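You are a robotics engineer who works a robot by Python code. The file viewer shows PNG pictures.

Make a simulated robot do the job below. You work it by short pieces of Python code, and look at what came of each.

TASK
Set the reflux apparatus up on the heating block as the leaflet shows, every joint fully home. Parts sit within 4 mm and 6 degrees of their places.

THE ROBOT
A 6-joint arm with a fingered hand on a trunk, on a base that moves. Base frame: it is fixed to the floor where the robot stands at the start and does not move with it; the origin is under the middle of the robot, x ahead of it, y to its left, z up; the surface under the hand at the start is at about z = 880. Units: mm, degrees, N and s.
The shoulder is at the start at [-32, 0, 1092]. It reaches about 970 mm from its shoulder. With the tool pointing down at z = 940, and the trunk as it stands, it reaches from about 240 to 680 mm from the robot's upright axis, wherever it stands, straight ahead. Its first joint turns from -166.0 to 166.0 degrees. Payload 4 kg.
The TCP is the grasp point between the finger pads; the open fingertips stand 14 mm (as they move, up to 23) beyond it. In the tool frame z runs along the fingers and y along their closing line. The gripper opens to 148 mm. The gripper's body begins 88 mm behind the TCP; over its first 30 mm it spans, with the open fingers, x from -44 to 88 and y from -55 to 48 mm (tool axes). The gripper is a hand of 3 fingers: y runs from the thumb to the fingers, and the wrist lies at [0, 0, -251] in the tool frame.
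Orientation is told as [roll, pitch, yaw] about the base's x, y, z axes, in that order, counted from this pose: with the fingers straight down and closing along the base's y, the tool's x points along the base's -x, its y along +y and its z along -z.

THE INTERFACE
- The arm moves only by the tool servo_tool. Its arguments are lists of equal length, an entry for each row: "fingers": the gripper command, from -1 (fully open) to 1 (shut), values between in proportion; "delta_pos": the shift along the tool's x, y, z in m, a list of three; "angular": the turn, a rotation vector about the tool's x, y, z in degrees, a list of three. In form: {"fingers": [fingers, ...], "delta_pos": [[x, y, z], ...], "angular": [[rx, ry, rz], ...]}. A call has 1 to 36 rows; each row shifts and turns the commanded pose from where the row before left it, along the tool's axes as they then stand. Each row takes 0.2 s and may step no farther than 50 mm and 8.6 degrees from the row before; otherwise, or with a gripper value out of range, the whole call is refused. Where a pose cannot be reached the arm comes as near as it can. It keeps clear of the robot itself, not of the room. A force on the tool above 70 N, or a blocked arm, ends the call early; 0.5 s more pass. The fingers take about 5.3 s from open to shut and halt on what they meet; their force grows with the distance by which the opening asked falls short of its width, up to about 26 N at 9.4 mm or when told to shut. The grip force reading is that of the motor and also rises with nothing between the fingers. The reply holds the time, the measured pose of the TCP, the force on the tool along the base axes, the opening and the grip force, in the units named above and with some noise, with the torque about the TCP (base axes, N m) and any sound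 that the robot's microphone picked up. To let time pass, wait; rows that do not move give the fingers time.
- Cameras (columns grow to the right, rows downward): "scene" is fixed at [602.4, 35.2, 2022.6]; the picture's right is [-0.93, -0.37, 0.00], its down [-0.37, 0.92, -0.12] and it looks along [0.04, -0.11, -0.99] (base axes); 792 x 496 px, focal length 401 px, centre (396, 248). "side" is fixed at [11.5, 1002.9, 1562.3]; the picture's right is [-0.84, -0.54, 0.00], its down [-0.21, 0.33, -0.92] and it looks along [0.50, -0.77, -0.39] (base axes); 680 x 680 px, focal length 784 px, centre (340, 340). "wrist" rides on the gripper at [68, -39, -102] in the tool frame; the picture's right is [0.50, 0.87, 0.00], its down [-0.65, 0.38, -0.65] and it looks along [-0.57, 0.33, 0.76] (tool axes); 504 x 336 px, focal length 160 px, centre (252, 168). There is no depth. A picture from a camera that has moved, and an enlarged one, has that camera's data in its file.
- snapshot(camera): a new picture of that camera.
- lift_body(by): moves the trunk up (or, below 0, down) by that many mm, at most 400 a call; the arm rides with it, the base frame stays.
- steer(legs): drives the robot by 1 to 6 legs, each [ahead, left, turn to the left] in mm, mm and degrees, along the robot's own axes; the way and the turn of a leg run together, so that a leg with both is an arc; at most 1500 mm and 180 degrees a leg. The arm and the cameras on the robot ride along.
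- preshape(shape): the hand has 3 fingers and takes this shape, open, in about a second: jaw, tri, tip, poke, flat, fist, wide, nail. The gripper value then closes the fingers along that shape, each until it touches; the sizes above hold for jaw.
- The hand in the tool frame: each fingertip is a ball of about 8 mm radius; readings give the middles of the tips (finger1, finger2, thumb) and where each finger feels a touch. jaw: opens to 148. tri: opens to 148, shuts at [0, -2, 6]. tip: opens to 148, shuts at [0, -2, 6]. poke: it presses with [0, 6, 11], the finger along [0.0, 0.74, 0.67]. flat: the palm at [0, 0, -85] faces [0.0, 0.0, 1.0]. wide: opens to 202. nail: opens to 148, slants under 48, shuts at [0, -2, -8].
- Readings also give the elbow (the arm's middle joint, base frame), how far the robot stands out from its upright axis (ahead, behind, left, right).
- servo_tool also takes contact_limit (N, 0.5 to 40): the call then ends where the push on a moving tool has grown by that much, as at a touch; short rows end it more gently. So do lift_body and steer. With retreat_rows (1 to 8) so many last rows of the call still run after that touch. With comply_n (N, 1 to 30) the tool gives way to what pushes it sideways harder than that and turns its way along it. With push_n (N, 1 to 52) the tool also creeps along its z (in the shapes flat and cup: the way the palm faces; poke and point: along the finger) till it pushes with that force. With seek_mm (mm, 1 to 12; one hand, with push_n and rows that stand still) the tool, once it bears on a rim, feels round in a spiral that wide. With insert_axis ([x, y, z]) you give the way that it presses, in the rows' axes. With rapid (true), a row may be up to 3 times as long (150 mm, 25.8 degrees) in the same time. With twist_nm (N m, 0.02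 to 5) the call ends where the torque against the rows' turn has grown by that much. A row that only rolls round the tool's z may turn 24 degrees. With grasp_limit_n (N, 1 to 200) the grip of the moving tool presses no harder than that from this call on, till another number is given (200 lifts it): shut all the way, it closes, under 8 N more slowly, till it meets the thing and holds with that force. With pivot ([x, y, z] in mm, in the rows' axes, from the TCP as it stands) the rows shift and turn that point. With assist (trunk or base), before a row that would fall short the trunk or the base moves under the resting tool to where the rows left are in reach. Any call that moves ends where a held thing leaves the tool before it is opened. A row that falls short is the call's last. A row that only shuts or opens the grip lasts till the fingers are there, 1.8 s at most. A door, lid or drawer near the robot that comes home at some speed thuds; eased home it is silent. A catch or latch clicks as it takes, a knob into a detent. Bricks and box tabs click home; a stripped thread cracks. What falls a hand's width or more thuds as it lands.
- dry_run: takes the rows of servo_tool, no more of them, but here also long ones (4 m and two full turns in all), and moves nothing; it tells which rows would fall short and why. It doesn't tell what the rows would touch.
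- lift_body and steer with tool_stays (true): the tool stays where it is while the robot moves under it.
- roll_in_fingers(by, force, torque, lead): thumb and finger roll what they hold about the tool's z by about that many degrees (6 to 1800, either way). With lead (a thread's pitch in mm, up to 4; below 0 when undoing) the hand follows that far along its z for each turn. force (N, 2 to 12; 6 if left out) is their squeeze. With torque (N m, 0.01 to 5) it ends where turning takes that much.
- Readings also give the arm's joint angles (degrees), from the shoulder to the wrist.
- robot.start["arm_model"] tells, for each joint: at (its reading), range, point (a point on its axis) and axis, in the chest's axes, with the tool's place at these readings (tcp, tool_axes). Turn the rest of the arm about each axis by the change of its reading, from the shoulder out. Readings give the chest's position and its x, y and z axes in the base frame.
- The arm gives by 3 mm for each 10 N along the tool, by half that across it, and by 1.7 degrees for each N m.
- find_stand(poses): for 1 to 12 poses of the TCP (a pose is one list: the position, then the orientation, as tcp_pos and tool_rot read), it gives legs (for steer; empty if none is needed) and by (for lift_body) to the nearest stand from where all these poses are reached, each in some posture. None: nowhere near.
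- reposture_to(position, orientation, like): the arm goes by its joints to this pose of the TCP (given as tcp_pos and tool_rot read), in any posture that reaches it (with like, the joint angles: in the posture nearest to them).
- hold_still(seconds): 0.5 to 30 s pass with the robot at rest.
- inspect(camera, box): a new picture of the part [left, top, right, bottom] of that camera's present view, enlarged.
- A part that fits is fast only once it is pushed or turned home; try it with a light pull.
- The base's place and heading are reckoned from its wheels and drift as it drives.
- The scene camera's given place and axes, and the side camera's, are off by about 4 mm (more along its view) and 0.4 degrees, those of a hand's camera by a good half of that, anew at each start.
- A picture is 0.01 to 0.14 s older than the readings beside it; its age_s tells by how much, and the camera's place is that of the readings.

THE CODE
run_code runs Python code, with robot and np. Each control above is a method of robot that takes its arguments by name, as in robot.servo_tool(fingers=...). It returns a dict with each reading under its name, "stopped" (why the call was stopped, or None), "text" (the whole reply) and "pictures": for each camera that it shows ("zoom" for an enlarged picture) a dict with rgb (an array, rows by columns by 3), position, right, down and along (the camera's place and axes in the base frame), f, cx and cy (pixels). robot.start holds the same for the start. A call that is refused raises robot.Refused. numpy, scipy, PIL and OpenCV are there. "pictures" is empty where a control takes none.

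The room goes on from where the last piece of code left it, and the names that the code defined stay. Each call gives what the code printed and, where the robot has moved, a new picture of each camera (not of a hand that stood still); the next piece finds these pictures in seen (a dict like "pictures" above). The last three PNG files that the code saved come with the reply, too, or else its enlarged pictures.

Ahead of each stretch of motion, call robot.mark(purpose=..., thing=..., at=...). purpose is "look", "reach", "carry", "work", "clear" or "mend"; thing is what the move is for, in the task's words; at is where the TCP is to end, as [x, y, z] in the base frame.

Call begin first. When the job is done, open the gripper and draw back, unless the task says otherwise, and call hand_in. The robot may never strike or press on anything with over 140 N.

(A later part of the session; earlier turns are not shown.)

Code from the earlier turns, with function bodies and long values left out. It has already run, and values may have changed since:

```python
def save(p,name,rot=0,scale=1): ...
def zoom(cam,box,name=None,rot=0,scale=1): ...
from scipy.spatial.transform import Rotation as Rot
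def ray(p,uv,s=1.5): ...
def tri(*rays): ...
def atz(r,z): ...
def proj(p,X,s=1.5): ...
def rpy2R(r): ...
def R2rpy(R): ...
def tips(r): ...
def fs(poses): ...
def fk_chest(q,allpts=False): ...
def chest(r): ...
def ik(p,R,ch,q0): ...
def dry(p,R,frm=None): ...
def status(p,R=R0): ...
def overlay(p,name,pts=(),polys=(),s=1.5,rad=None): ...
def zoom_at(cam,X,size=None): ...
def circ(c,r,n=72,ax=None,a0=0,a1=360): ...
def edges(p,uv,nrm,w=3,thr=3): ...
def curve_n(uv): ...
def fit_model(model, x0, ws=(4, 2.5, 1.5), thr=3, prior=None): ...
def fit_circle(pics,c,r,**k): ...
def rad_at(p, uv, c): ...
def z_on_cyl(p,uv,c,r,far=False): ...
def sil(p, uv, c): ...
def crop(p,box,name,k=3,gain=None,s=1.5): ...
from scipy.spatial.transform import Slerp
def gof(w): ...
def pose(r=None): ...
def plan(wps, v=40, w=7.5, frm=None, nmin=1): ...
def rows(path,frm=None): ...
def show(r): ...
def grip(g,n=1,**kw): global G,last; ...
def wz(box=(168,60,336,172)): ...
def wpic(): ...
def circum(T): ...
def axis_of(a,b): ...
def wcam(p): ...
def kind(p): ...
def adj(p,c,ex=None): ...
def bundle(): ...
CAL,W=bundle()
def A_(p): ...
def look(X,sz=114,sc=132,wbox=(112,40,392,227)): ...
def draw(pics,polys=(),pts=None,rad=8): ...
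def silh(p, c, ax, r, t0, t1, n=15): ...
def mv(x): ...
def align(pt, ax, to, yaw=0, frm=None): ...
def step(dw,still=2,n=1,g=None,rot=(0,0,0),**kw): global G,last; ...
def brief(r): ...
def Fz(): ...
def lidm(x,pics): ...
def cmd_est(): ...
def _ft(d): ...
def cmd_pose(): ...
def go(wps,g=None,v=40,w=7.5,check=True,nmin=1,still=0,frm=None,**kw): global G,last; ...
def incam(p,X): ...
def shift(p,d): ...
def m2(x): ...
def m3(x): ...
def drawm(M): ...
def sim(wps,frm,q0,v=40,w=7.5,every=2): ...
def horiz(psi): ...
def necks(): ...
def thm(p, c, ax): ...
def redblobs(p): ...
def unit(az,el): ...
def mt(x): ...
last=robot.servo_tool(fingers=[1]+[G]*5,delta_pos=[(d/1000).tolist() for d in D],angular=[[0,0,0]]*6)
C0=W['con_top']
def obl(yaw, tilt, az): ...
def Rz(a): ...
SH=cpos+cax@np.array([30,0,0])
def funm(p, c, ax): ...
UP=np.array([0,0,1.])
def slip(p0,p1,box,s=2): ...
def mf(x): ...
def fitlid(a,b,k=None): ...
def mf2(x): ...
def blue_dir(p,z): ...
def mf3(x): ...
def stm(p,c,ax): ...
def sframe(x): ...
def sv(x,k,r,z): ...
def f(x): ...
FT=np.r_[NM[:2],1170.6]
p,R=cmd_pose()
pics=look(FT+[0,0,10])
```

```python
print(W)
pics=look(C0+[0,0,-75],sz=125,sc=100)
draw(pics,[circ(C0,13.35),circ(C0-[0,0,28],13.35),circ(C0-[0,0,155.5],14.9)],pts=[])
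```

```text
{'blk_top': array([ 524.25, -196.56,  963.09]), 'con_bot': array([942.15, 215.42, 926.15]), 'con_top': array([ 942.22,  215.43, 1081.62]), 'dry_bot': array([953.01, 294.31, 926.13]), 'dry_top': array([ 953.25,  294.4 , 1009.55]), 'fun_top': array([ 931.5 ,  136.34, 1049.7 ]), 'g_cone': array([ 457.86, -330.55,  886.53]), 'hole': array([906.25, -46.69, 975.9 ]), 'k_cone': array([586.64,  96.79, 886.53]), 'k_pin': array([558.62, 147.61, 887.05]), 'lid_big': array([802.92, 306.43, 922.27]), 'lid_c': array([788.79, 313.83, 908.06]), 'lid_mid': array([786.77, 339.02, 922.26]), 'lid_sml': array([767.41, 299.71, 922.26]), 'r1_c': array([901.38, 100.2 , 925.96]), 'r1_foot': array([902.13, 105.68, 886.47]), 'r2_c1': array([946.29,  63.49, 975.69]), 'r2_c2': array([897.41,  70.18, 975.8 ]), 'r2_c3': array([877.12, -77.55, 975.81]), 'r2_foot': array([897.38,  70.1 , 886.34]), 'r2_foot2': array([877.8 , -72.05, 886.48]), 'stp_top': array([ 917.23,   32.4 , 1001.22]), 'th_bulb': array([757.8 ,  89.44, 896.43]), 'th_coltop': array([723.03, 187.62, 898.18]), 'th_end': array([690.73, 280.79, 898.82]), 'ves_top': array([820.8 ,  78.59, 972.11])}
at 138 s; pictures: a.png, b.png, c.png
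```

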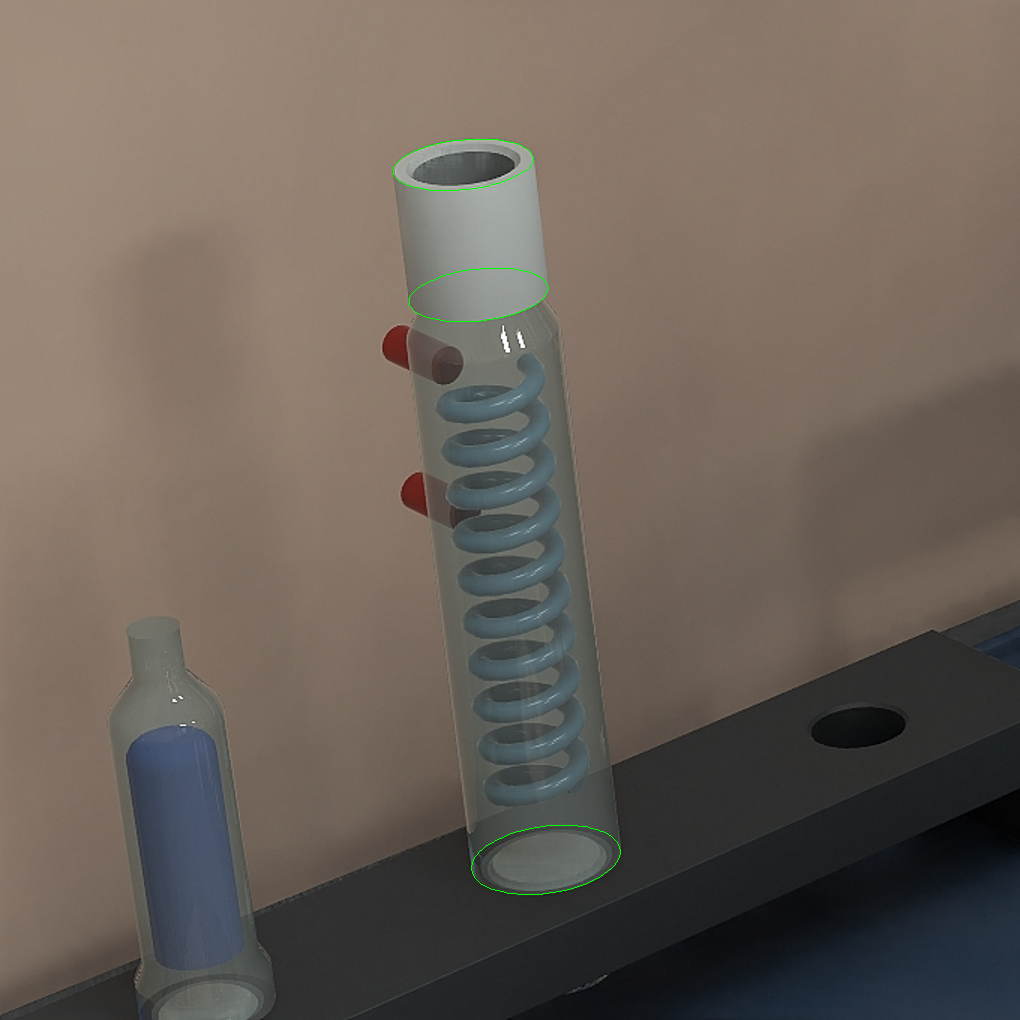

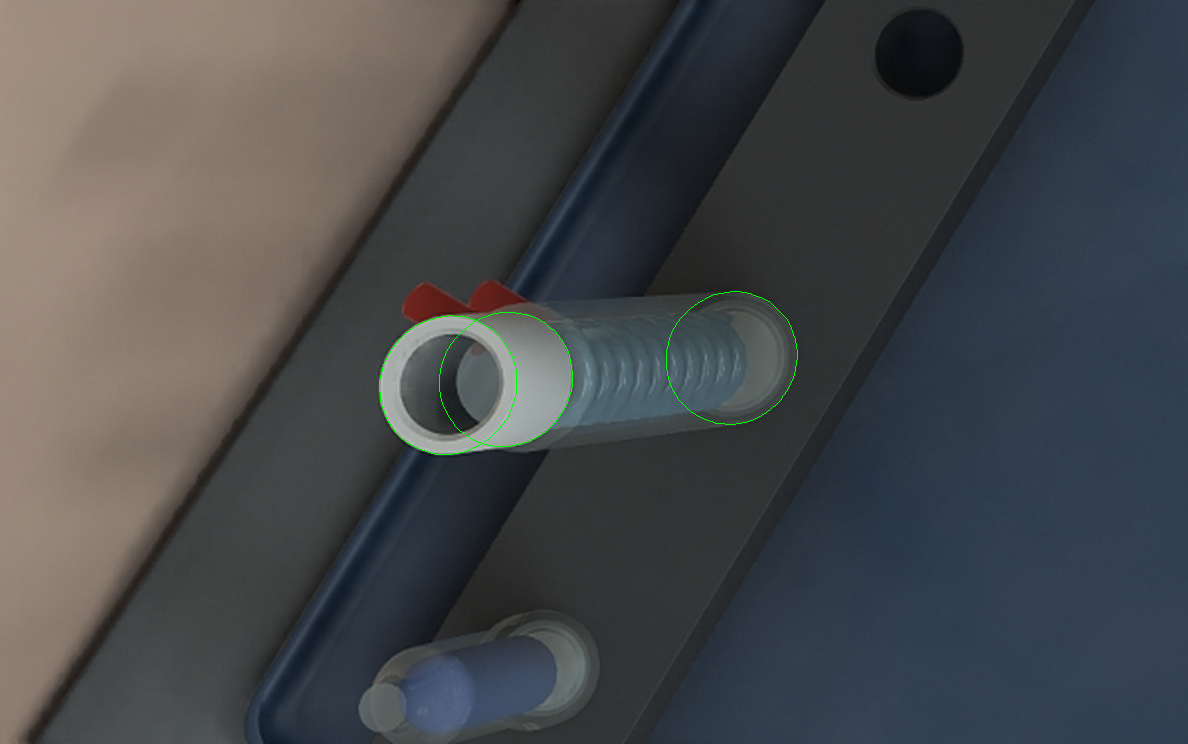

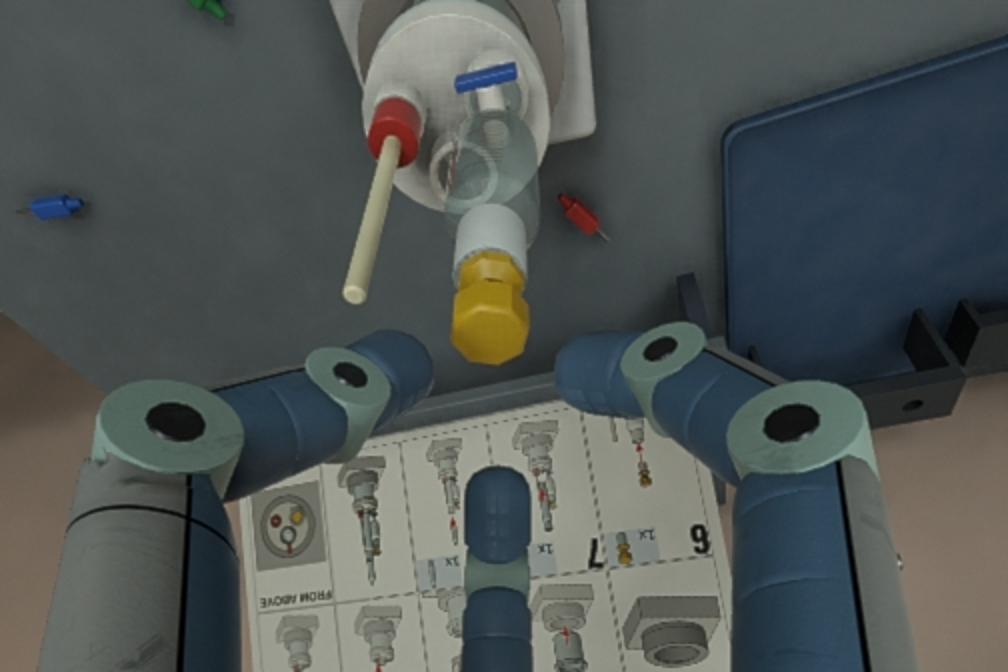

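```python
NB,NM,NS=necks()
Rc=obl(-69,18.5,-2.6);Pc=C0+[0,0,-13]-6*Rc[:,2]
frm=cmd_pose();q0=last['joint angles'] if 'joint angles' in last else None
print(list(last.keys()))
q=sim([(np.array([720,10,1205.]),Slerp([0,1],Rot.from_matrix([frm[1],Rc]))(.6).as_matrix()),(Pc+[-35,-35,62],Rc),(Pc+[0,0,32],Rc)],frm,q0,every=3)
for dz in (0,36,40): print(dz,ik(Pc+[0,0,dz],Rc,chest(last),q),np.linalg.norm(Pc+[0,0,dz]-251*Rc[:,2]-SH))
def wcam(p,R,f=160*4):
    return dict(rgb=np.zeros((900,900,3)),position=p+R@[68,-39,-102],right=R@[.5,.87,0],down=R@[-.65,.38,-.65],along=R@[-.57,.33,.76],f=f,cx=450,cy=800)
ims=[]
for h,nm in ((12,'a'),(30,'b')):
    Pp,Rp=align(C0-[0,0,155.5],axis_of(-3,0),NB+[0,0,28+h],-6.3,(Pc-[8,0,0],Rc))
    print(Pp,R2rpy(Rp),ik(Pp,Rp,chest(last),q0))
    c=wcam(Pp,Rp)
    P=[circ(NB,11.9),circ(NB,15),circ(NB+[0,0,h],11),circ(NB+[0,0,h+28],14.9),circ(NB+[0,0,h+183],13.3),circ(NB+[0,0,h+155],13.3)]+[circ(FT+[0,0,z],10.8) for z in range(-22,27,3)]+[circ([507,-214,z],3) for z in range(1070,1166,5)]
    overlay(c,nm+'.png',[],P,s=1)
```

```text
['stopped', 'text', 'time_s', 'tcp_pos', 'tool_rot', 'ft_force', 'wrist_torque', 'grip_width', 'finger_force', 'shape', 'fingertips', 'joint angles', 'elbow', "joints allow a turn about the tool's z of", 'trunk travel left (down, up)', 'robot x, y, heading', 'stands out', 'chest position', 'chest axes', 'pictures']
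0 [ 528. -160. 1231.] [ 53.  15.  85.   9.  66. -89.] err 0.0 dq 1.9 wrist [ 478. -134. 1476.]
3 [ 610.  -88. 1224.] [ 41.  16.  85.   9.  64. -74.] err 0.0 dq 5.2 wrist [ 553.  -68. 1468.]
6 [ 695.  -13. 1210.] [ 29.  19.  81.   7.  62. -59.] err 0.0 dq 5.0 wrist [ 630.    1. 1452.]
9 [ 779.   63. 1190.] [ 19.  27.  73.   5.  61. -45.] err 0.0 dq 4.4 wrist [ 708.   72. 1431.]
12 [ 861.  138. 1159.] [ 10.  38.  58.   3.  62. -33.] err 0.0 dq 5.5 wrist [ 785.  144. 1398.]
15 [ 931.  206. 1115.] [  3.  54.  36.   1.  68. -25.] err 0.0 dq 8.4 wrist [ 852.  210. 1353.]
16 [ 940.  216. 1106.] [  2.  57.  30.   0.  70. -24.] err 0.0 dq 5.2 wrist [ 861.  219. 1344.]
0 (array([  2.49,  56.89,   0.  ,  36.57,   0.2 ,  64.14, -23.69]), np.float64(4.1762274834438206e-13)) 707.4878402792924
36 (array([  2.5 ,  57.47,   0.  ,  29.48,   0.2 ,  70.65, -23.68]), np.float64(3.362356913729152e-13)) 715.6424064344741
40 (array([  2.5 ,  57.69,   0.  ,  28.38,   0.19,  71.53, -23.68]), np.float64(2.3014533881284405e-11)) 716.6543793311151
[ 538.12 -199.31 1235.42] [ 14.21  -6.27 -76.06] (array([ 57.15,  21.76,   0.  ,  75.47,  15.56,  70.65, -75.58]), np.float64(2.831682445444513e-13))
[ 538.12 -199.31 1253.42] [ 14.21  -6.27 -76.06] (array([ 57.26,  21.67,   0.  ,  72.64,  15.33,  73.49, -74.88]), np.float64(6.471364390693961e-13))
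at 138 s; pictures: scene, wrist, side, a.png, b.png
```

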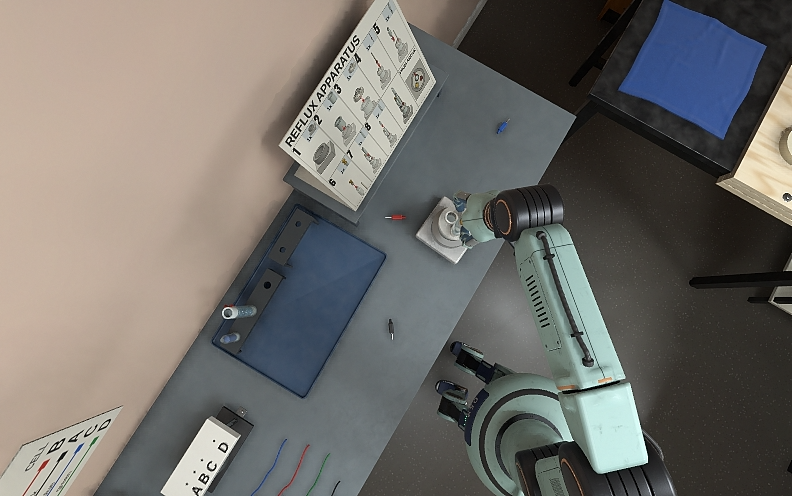

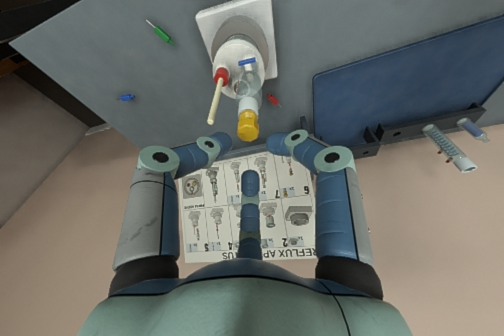

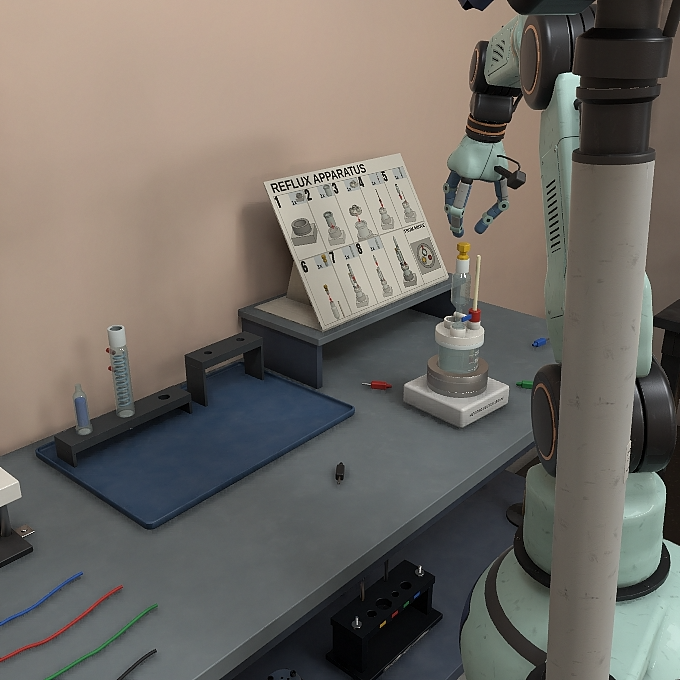

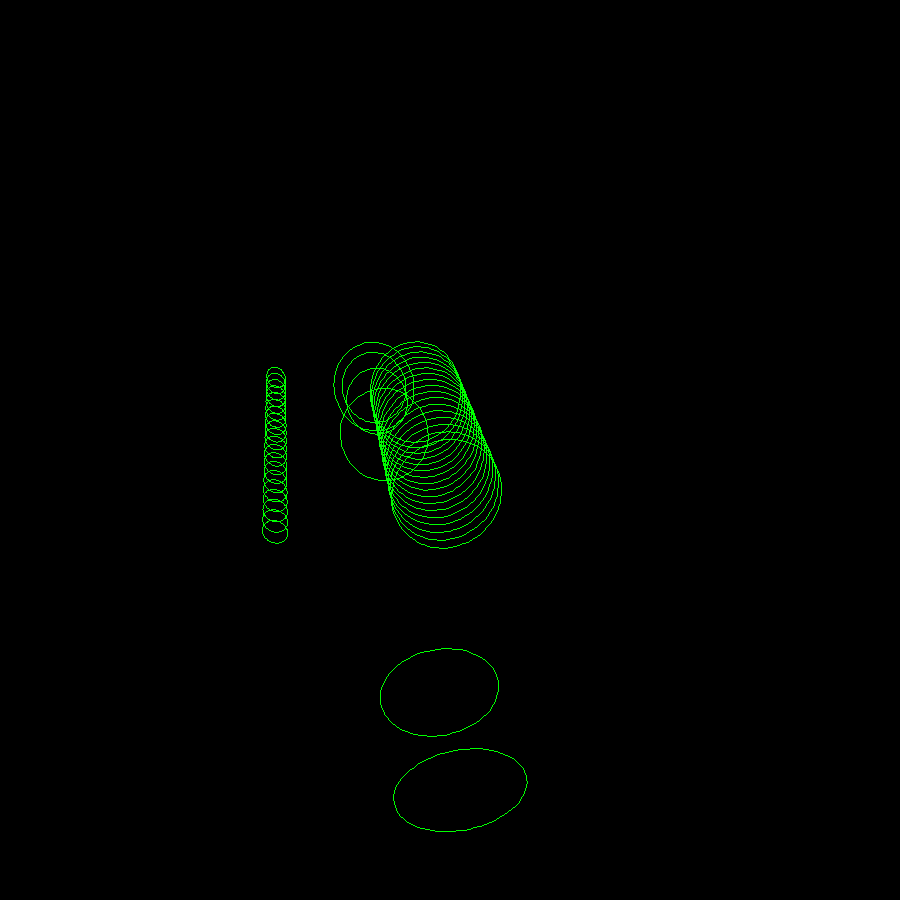

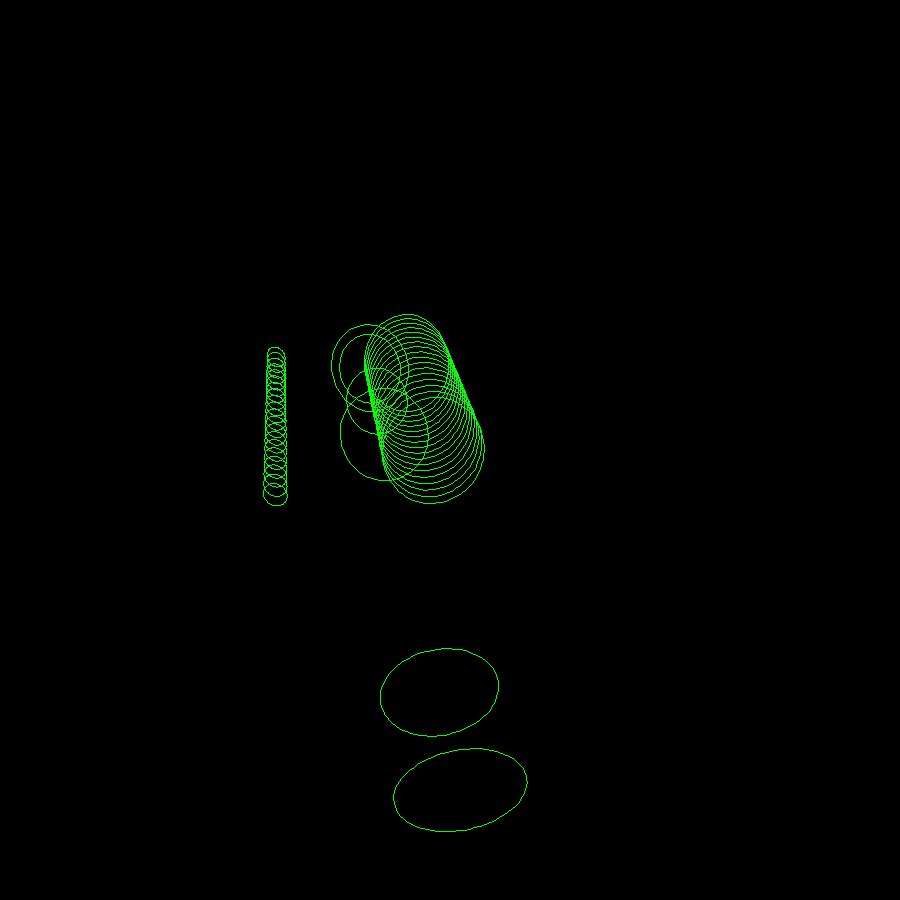

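```python
Rc=obl(-68,18.3,-2.6);Pc=C0+[0,0,-13]-6*Rc[:,2]
frm=cmd_pose()
robot.mark(purpose='reach',thing='condenser',at=Pc.round().tolist())
go([(np.array([720,10,1208.]),Slerp([0,1],Rot.from_matrix([frm[1],Rc]))(.6).as_matrix()),(Pc+[-35,-35,62],Rc),(Pc+[0,0,29],Rc)],g=gof(44),frm=frm)
pics=look(C0,sz=114,sc=132);draw(pics,[circ(C0,13.35),circ(C0-[0,0,28],13.35)],rad=6)
print(cmd_pose()[0],Pc)
```

```text
time_s: 141.5 | tcp_pos: [940.5, 217.1, 1103.0] | tool_rot: [16.7, -7.3, -68.9] | ft_force: [-0.2, -0.3, -1.1] | wrist_torque: [0.0, 0.03, 0.01] | grip_width: 43.3 | finger_force: 0.0 | fingertips: [[25.9, 14.8, 6.9], [-26.1, 14.8, 5.4], [-0.1, -29.2, 6.1]] | joint angles: [2.5, 58.6, 0.0, 28.3, 0.4, 71.1, -24.9] | joints allow a turn about the tool's z of: [190.0, -140.0]
[ 940.15  215.47 1103.66] [ 940.34  215.52 1074.32]
at 141 s; pictures: scene, wrist, side, a.png, b.png, c.png
```

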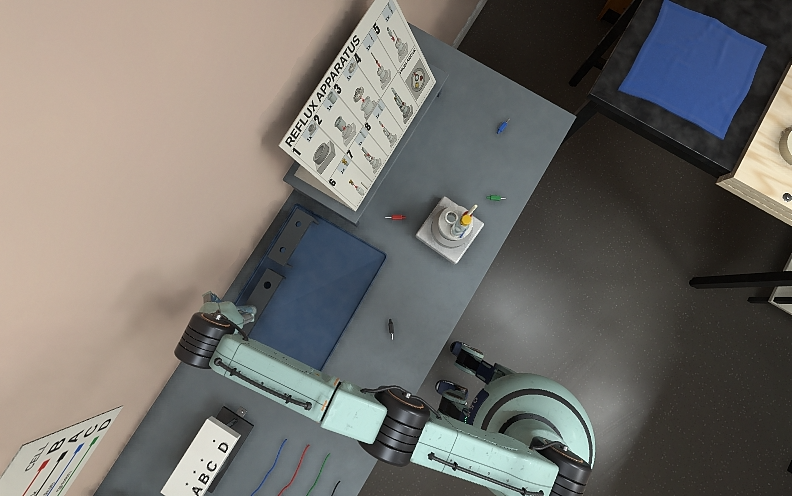

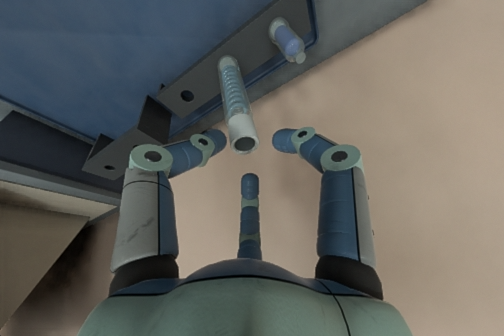

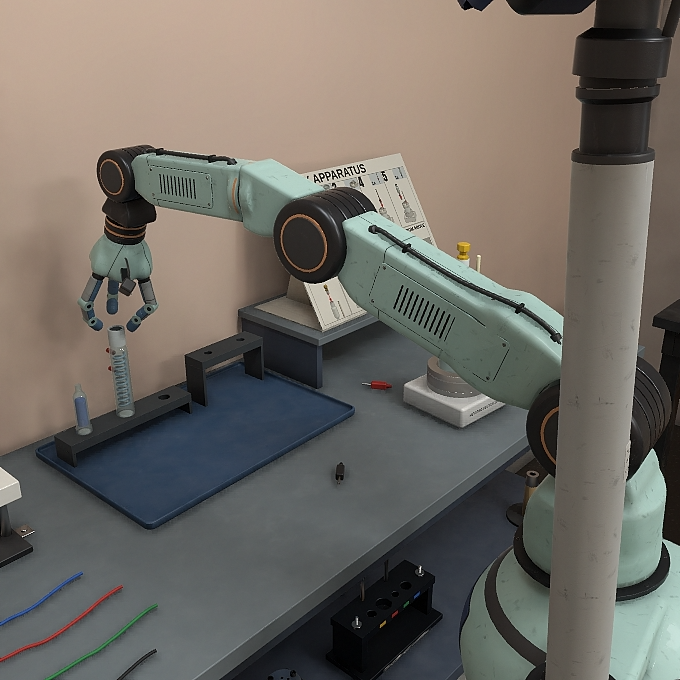

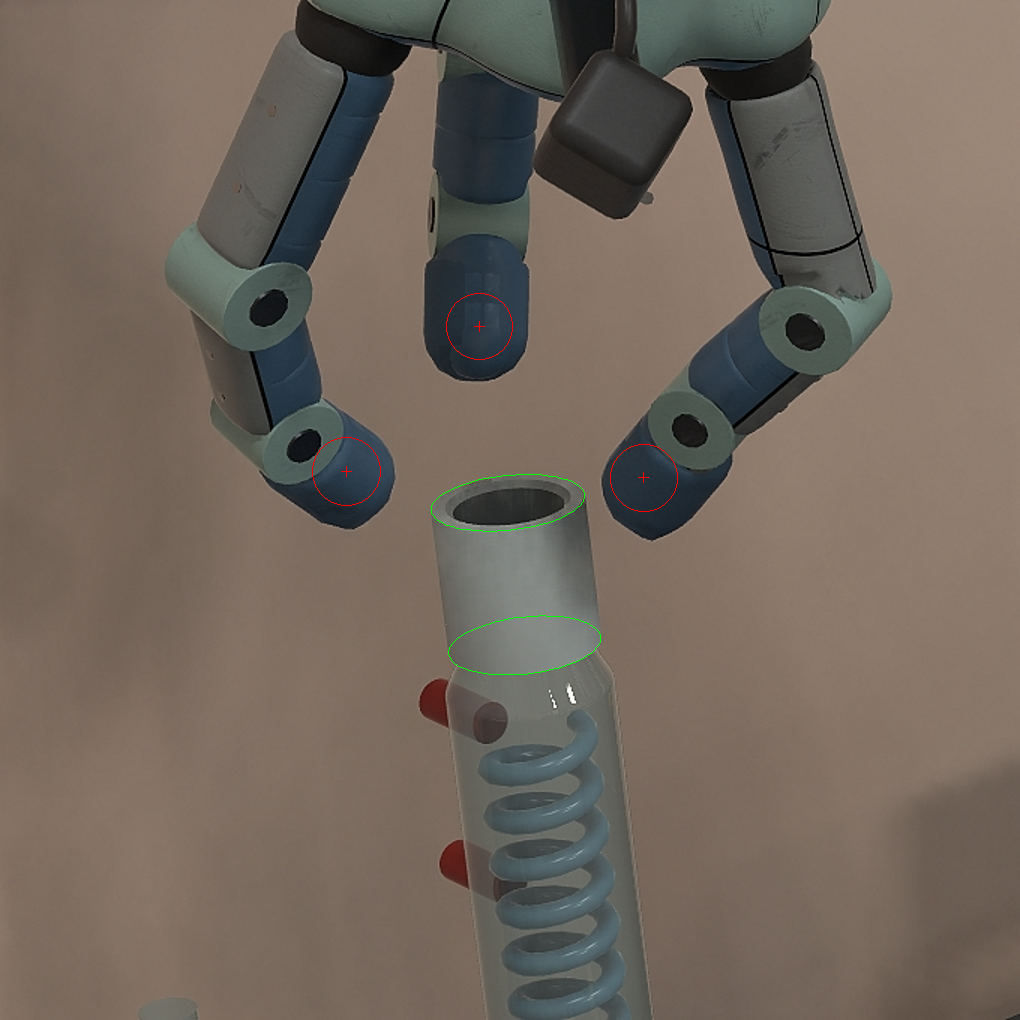

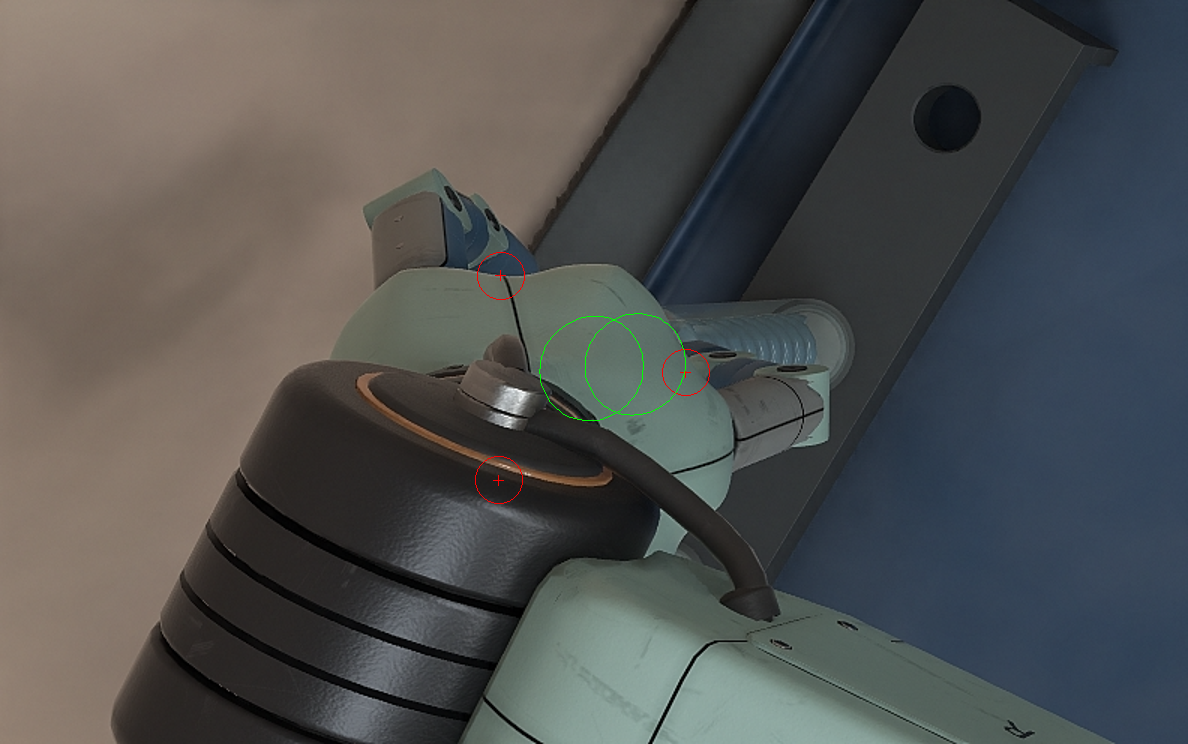

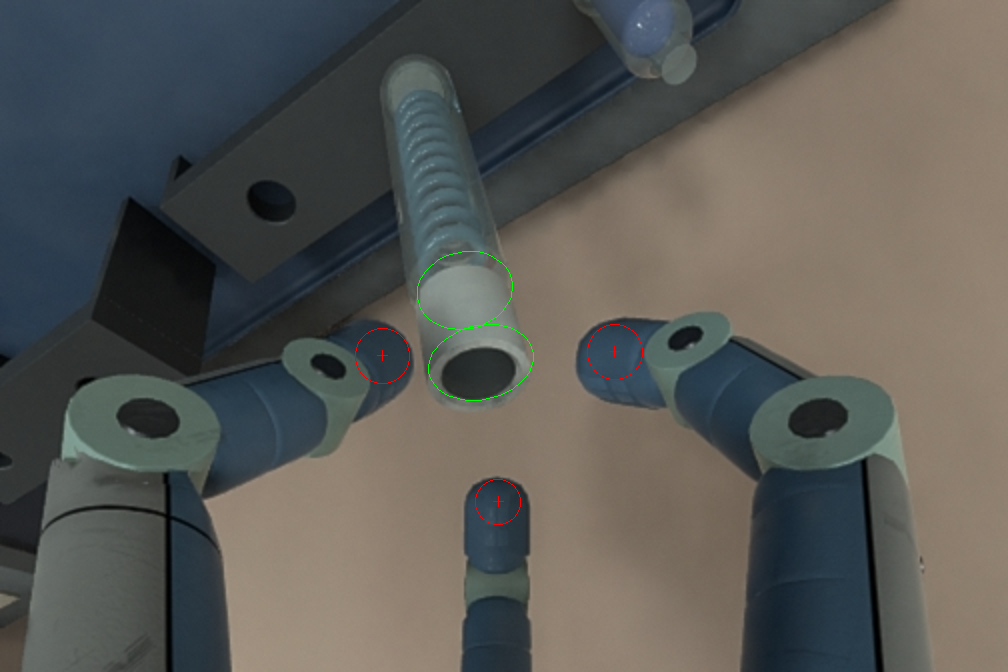

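```python
def conm(p,c,ax,low=True):
    M=[circ(c,13.35,50,ax=ax)]+silh(p,c,ax,13.35,-26,-2,8)
    if low: M+=silh(p,c,ax,14.9,-150,-40,20)+[circ(c-155.5*ax,14.9,40,ax=ax)]
    return M
w=A_(wz((190,45,310,165)))
pc,Rr=cmd_pose();print('cam in tool',Rr.T@(w['position']-pc), Rr.T@(pics[2]['position']-pc), w['rgb'].shape)
m=lambda x:[(w,L) for L in conm(w,x,UP)]
x,e,n=fit_model(m,C0+[2,-1.5,1],ws=(7,4,2));print(x-C0,e)
overlay(w,'c.png',[],[L for _,L in m(x)],s=2)
pcon0=look(C0+[0,0,-75],sz=125,sc=100)
ap=look(NB+[0,0,40],sz=114,sc=90)
for p_,nm in zip(ap[:2],'ab'): overlay(p_,nm+'.png',[NB],[circ(NB,11.9)])
```

```text
cam in tool [  70.79  -38.2  -104.26] [  70.79  -38.2  -104.26] (336, 504, 3)
[ 1.87 -2.64  1.54] 0.2541306997835174
at 141 s; pictures: scene, wrist, side, c.png, a.png, b.png
```

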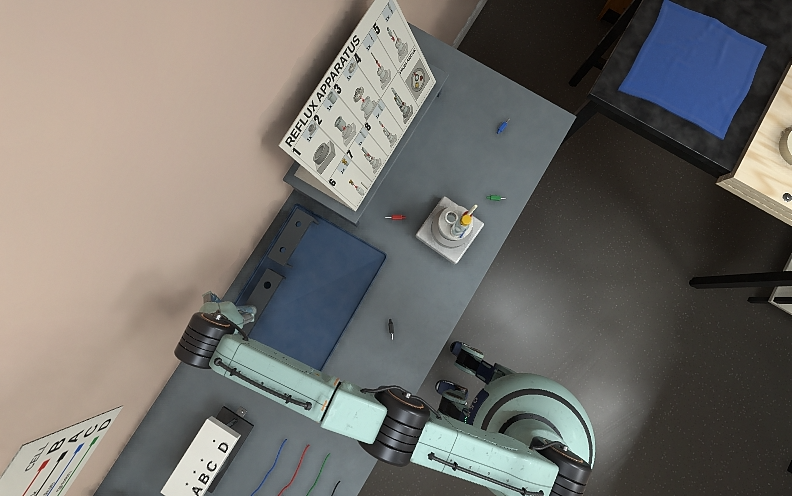

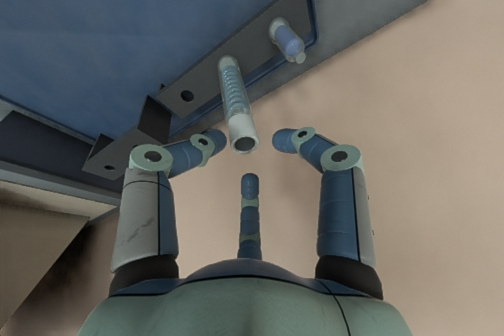

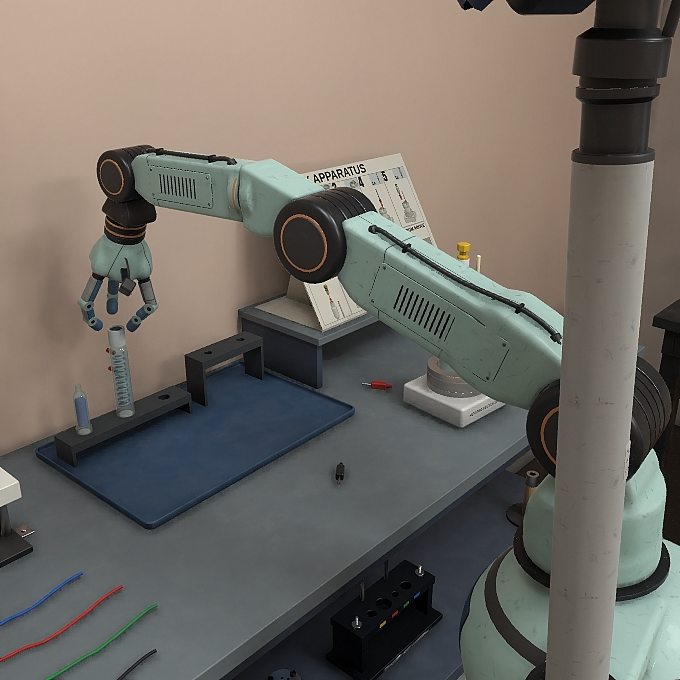

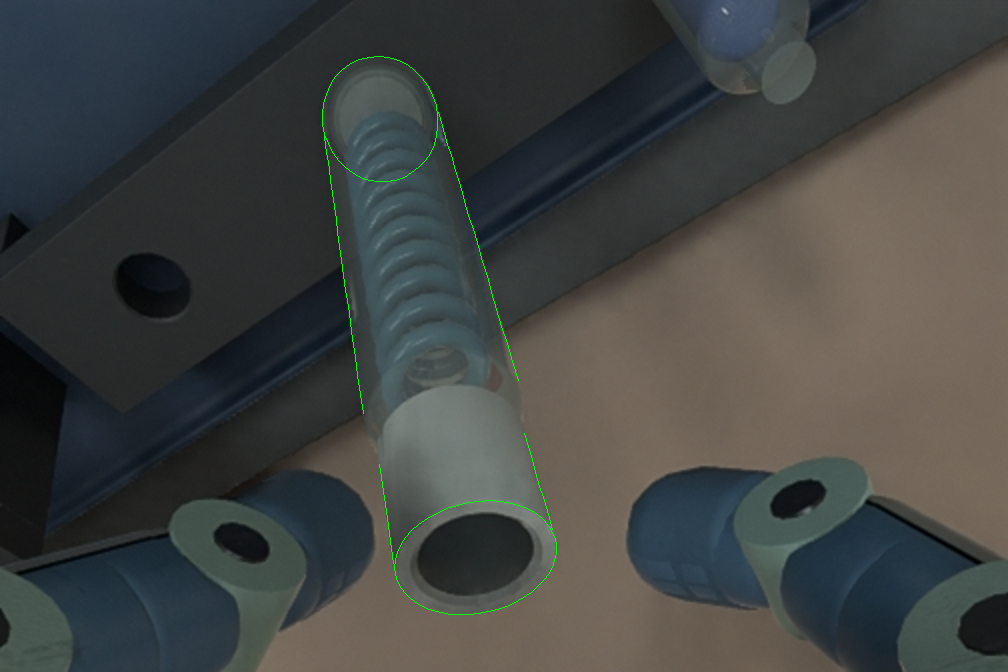

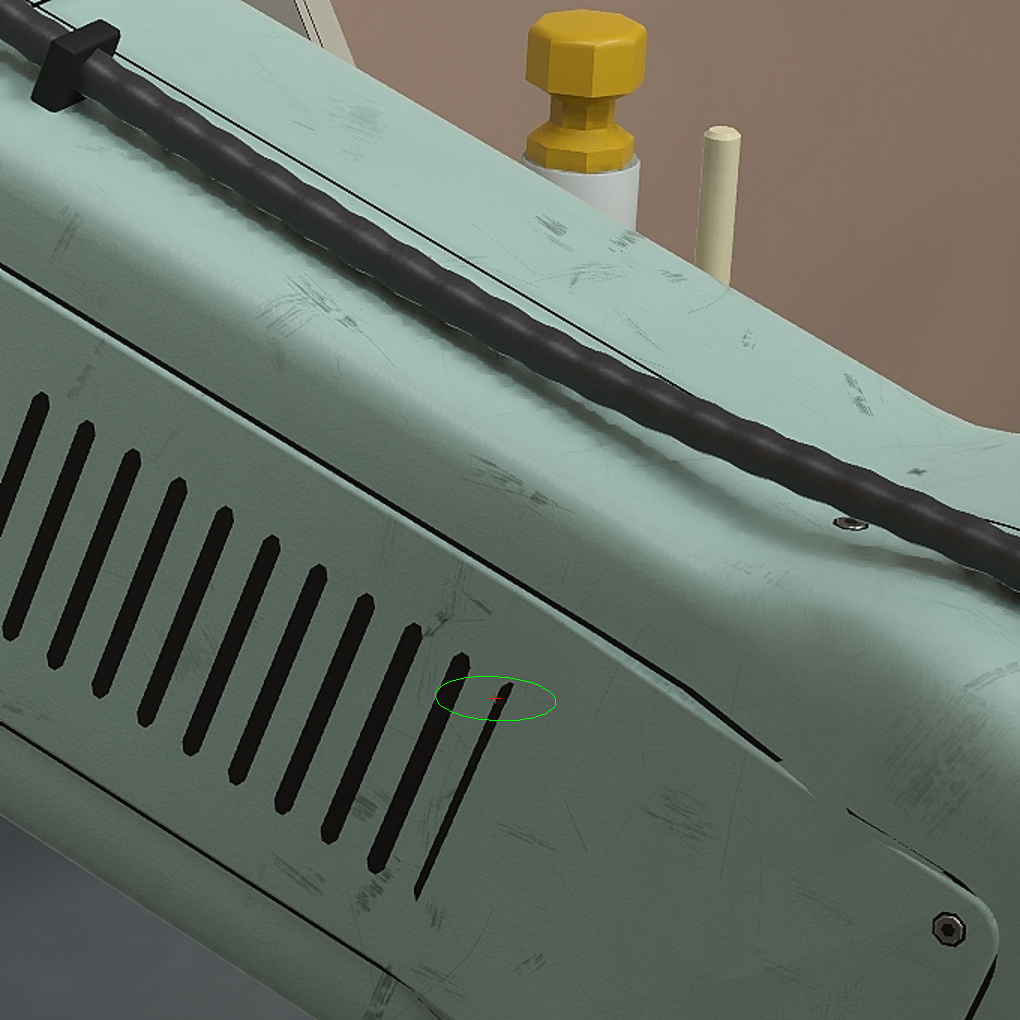

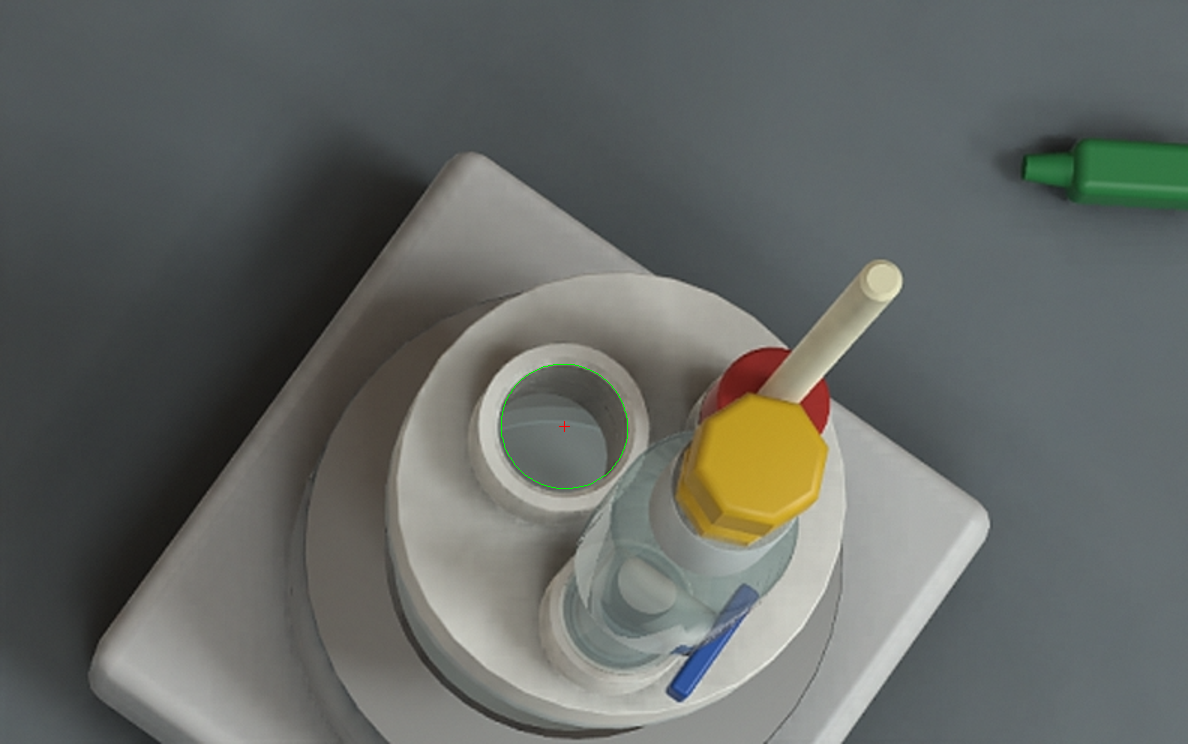

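```python
Pc2=Pc+[-0.1,-1.7,0.3]
r=go([(Pc2+[0,0,14],Rc),(Pc2,Rc)],v=5,contact_limit=4)
if not r['stopped'] and 'touch' not in r:
    grip(1,2,grasp_limit_n=10)
pics=look(C0+[0,0,-65],sz=135,sc=132);draw(pics,[circ(C0,13.35),circ(C0-[0,0,28],13.35),circ(C0-[0,0,155.5],14.9)],rad=6)
```

```text
time_s: 143.4 | tcp_pos: [939.4, 214.2, 1075.3] | tool_rot: [16.8, -7.4, -68.9] | ft_force: [-0.4, -0.5, -0.4] | wrist_torque: [0.01, 0.02, -0.02] | grip_width: 43.3 | finger_force: 0.1 | fingertips: [[25.9, 14.8, 6.9], [-26.1, 14.8, 5.4], [-0.1, -29.2, 6.1]] | joint angles: [2.7, 57.7, 0.0, 34.9, 0.6, 65.3, -25.2] | joints allow a turn about the tool's z of: [190.0, -140.0]
time_s: 145.0 | tcp_pos: [939.4, 214.2, 1075.4] | tool_rot: [16.8, -7.3, -68.9] | ft_force: [-0.3, 0.0, 0.0] | mean force: [-0.18, -0.22, 0.08] | wrist_torque: [-0.05, 0.06, 0.02] | grip_width: 23.1 | finger_force: 6.8 | fingertips: [[17.5, 11.1, 5.0], [-15.8, 9.0, 5.7], [0.6, -19.5, 6.4]] | touch: [[12.7, 7.8, 4.8], [-9.7, 7.5, 4.9], [2.8, -13.1, 7.7]] | joint angles: [2.7, 57.7, 0.0, 34.8, 0.6, 65.4, -25.2] | joints allow a turn about the tool's z of: [190.0, -140.0]
at 145 s; pictures: scene, wrist, side, a.png, b.png, c.png
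```

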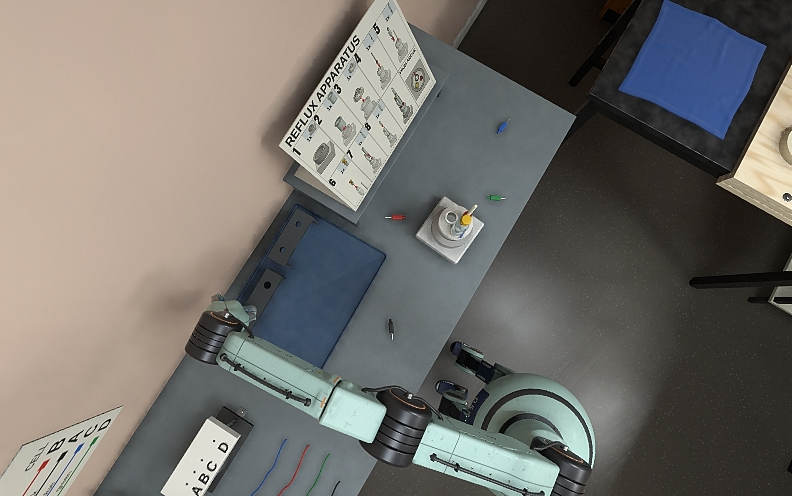

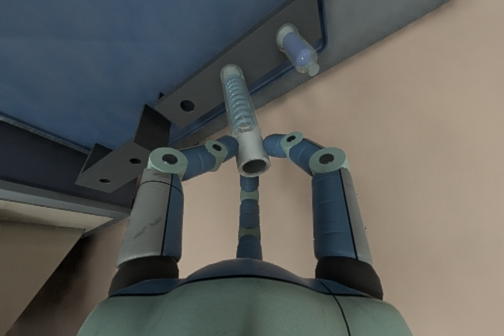

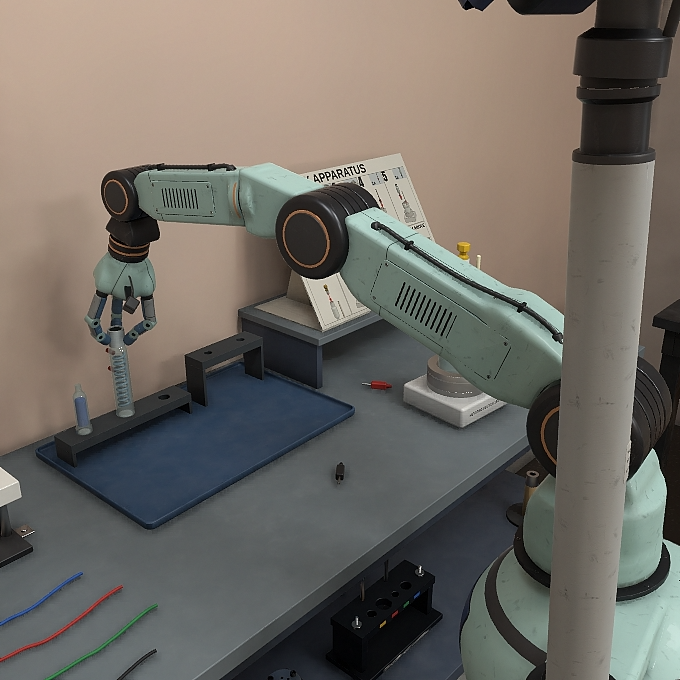

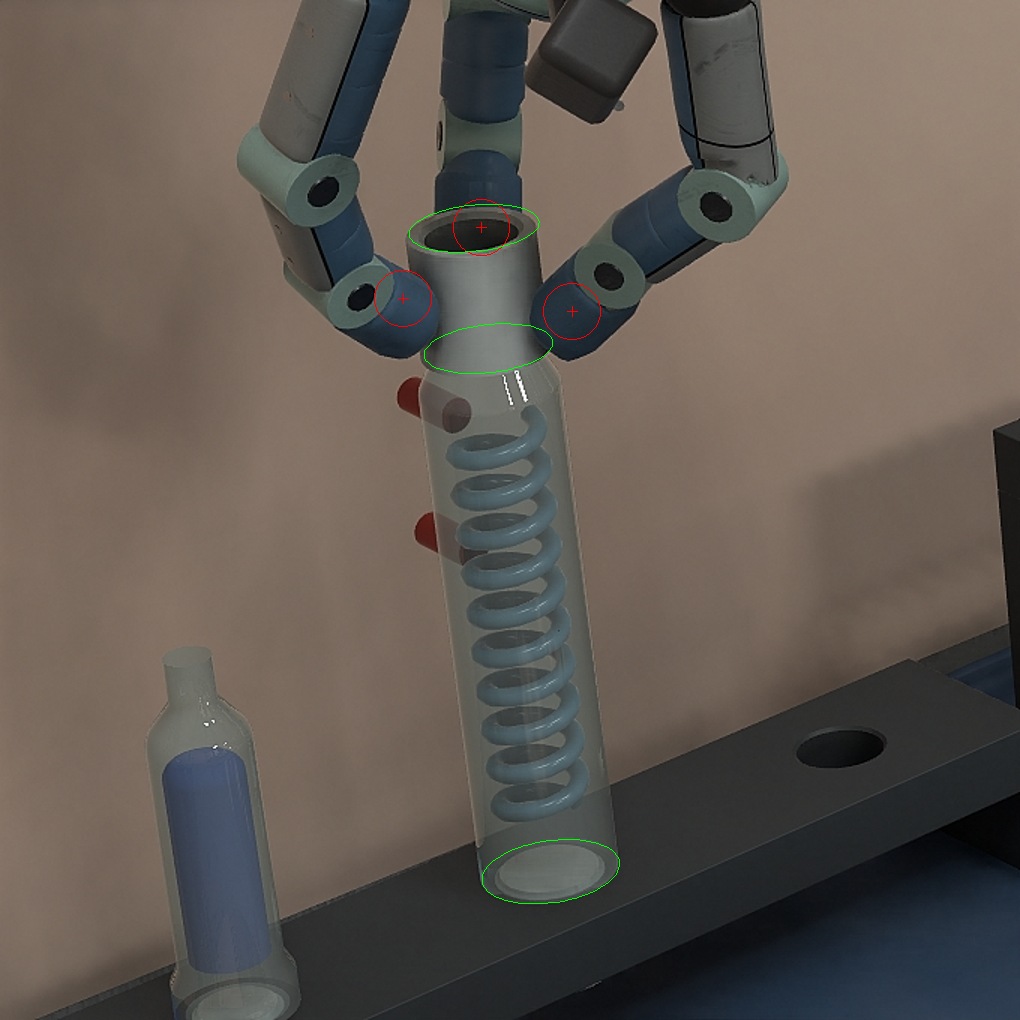

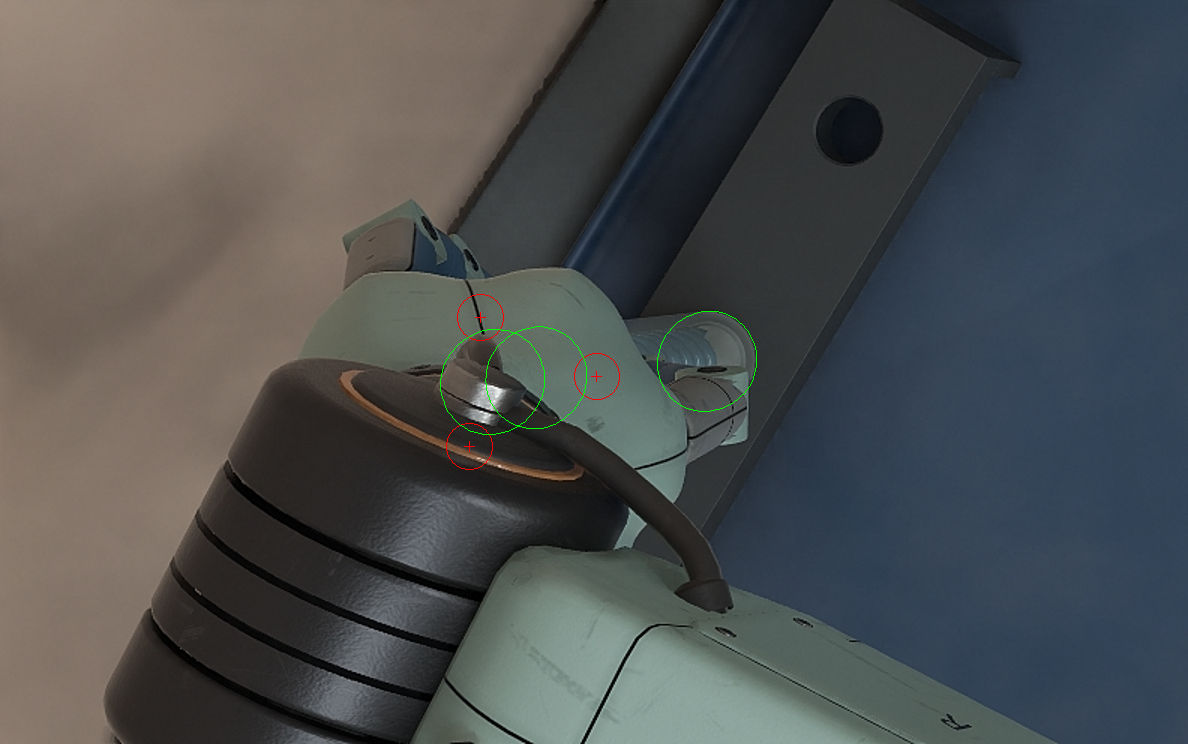

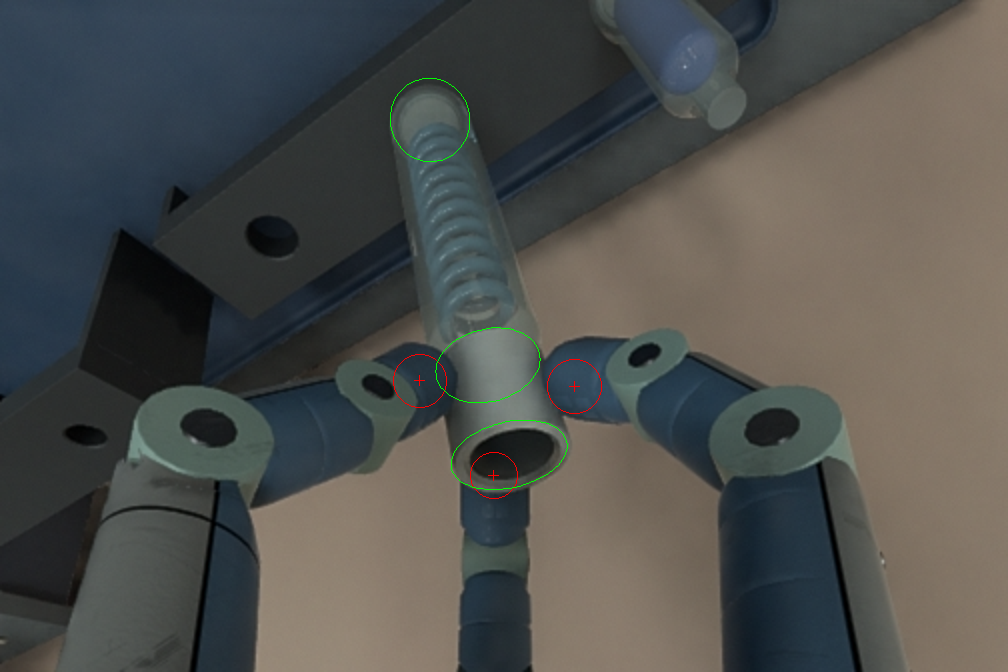

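```python
pg=pics
p,R=cmd_pose()
robot.mark(purpose='carry',thing='condenser',at=[538,-199,1195])
r=go([(p+[0,0,38],R)],v=5,still=2,contact_limit=6)
pics=look(C0+[0,0,-45],sz=150,sc=132);draw(pics,[circ(C0+[0,0,38],13.35),circ(C0-[0,0,155.5-38],14.9)],pts=[])
print(slip(pg[2],pics[2],(440,400,580,500)))
```

```text
time_s: 147.6 | tcp_pos: [941.0, 213.8, 1112.1] | tool_rot: [16.8, -7.3, -68.9] | ft_force: [0.6, -0.2, -0.6] | mean force: [0.42, 0.01, -0.88] | wrist_torque: [-0.01, 0.02, 0.0] | grip_width: 24.2 | finger_force: 10.1 | fingertips: [[17.2, 9.4, 5.3], [-15.2, 8.7, 6.2], [0.6, -18.8, 4.4]] | touch: [[14.0, 6.6, 5.2], [-9.9, 7.8, 4.8], [1.8, -13.4, 5.8]] | joint angles: [2.7, 59.3, 0.0, 25.5, 0.5, 73.1, -25.1] | joints allow a turn about the tool's z of: [190.0, -140.0]
(0, 0, 0.97)
at 148 s; pictures: scene, wrist, side, a.png, b.png, c.png
```

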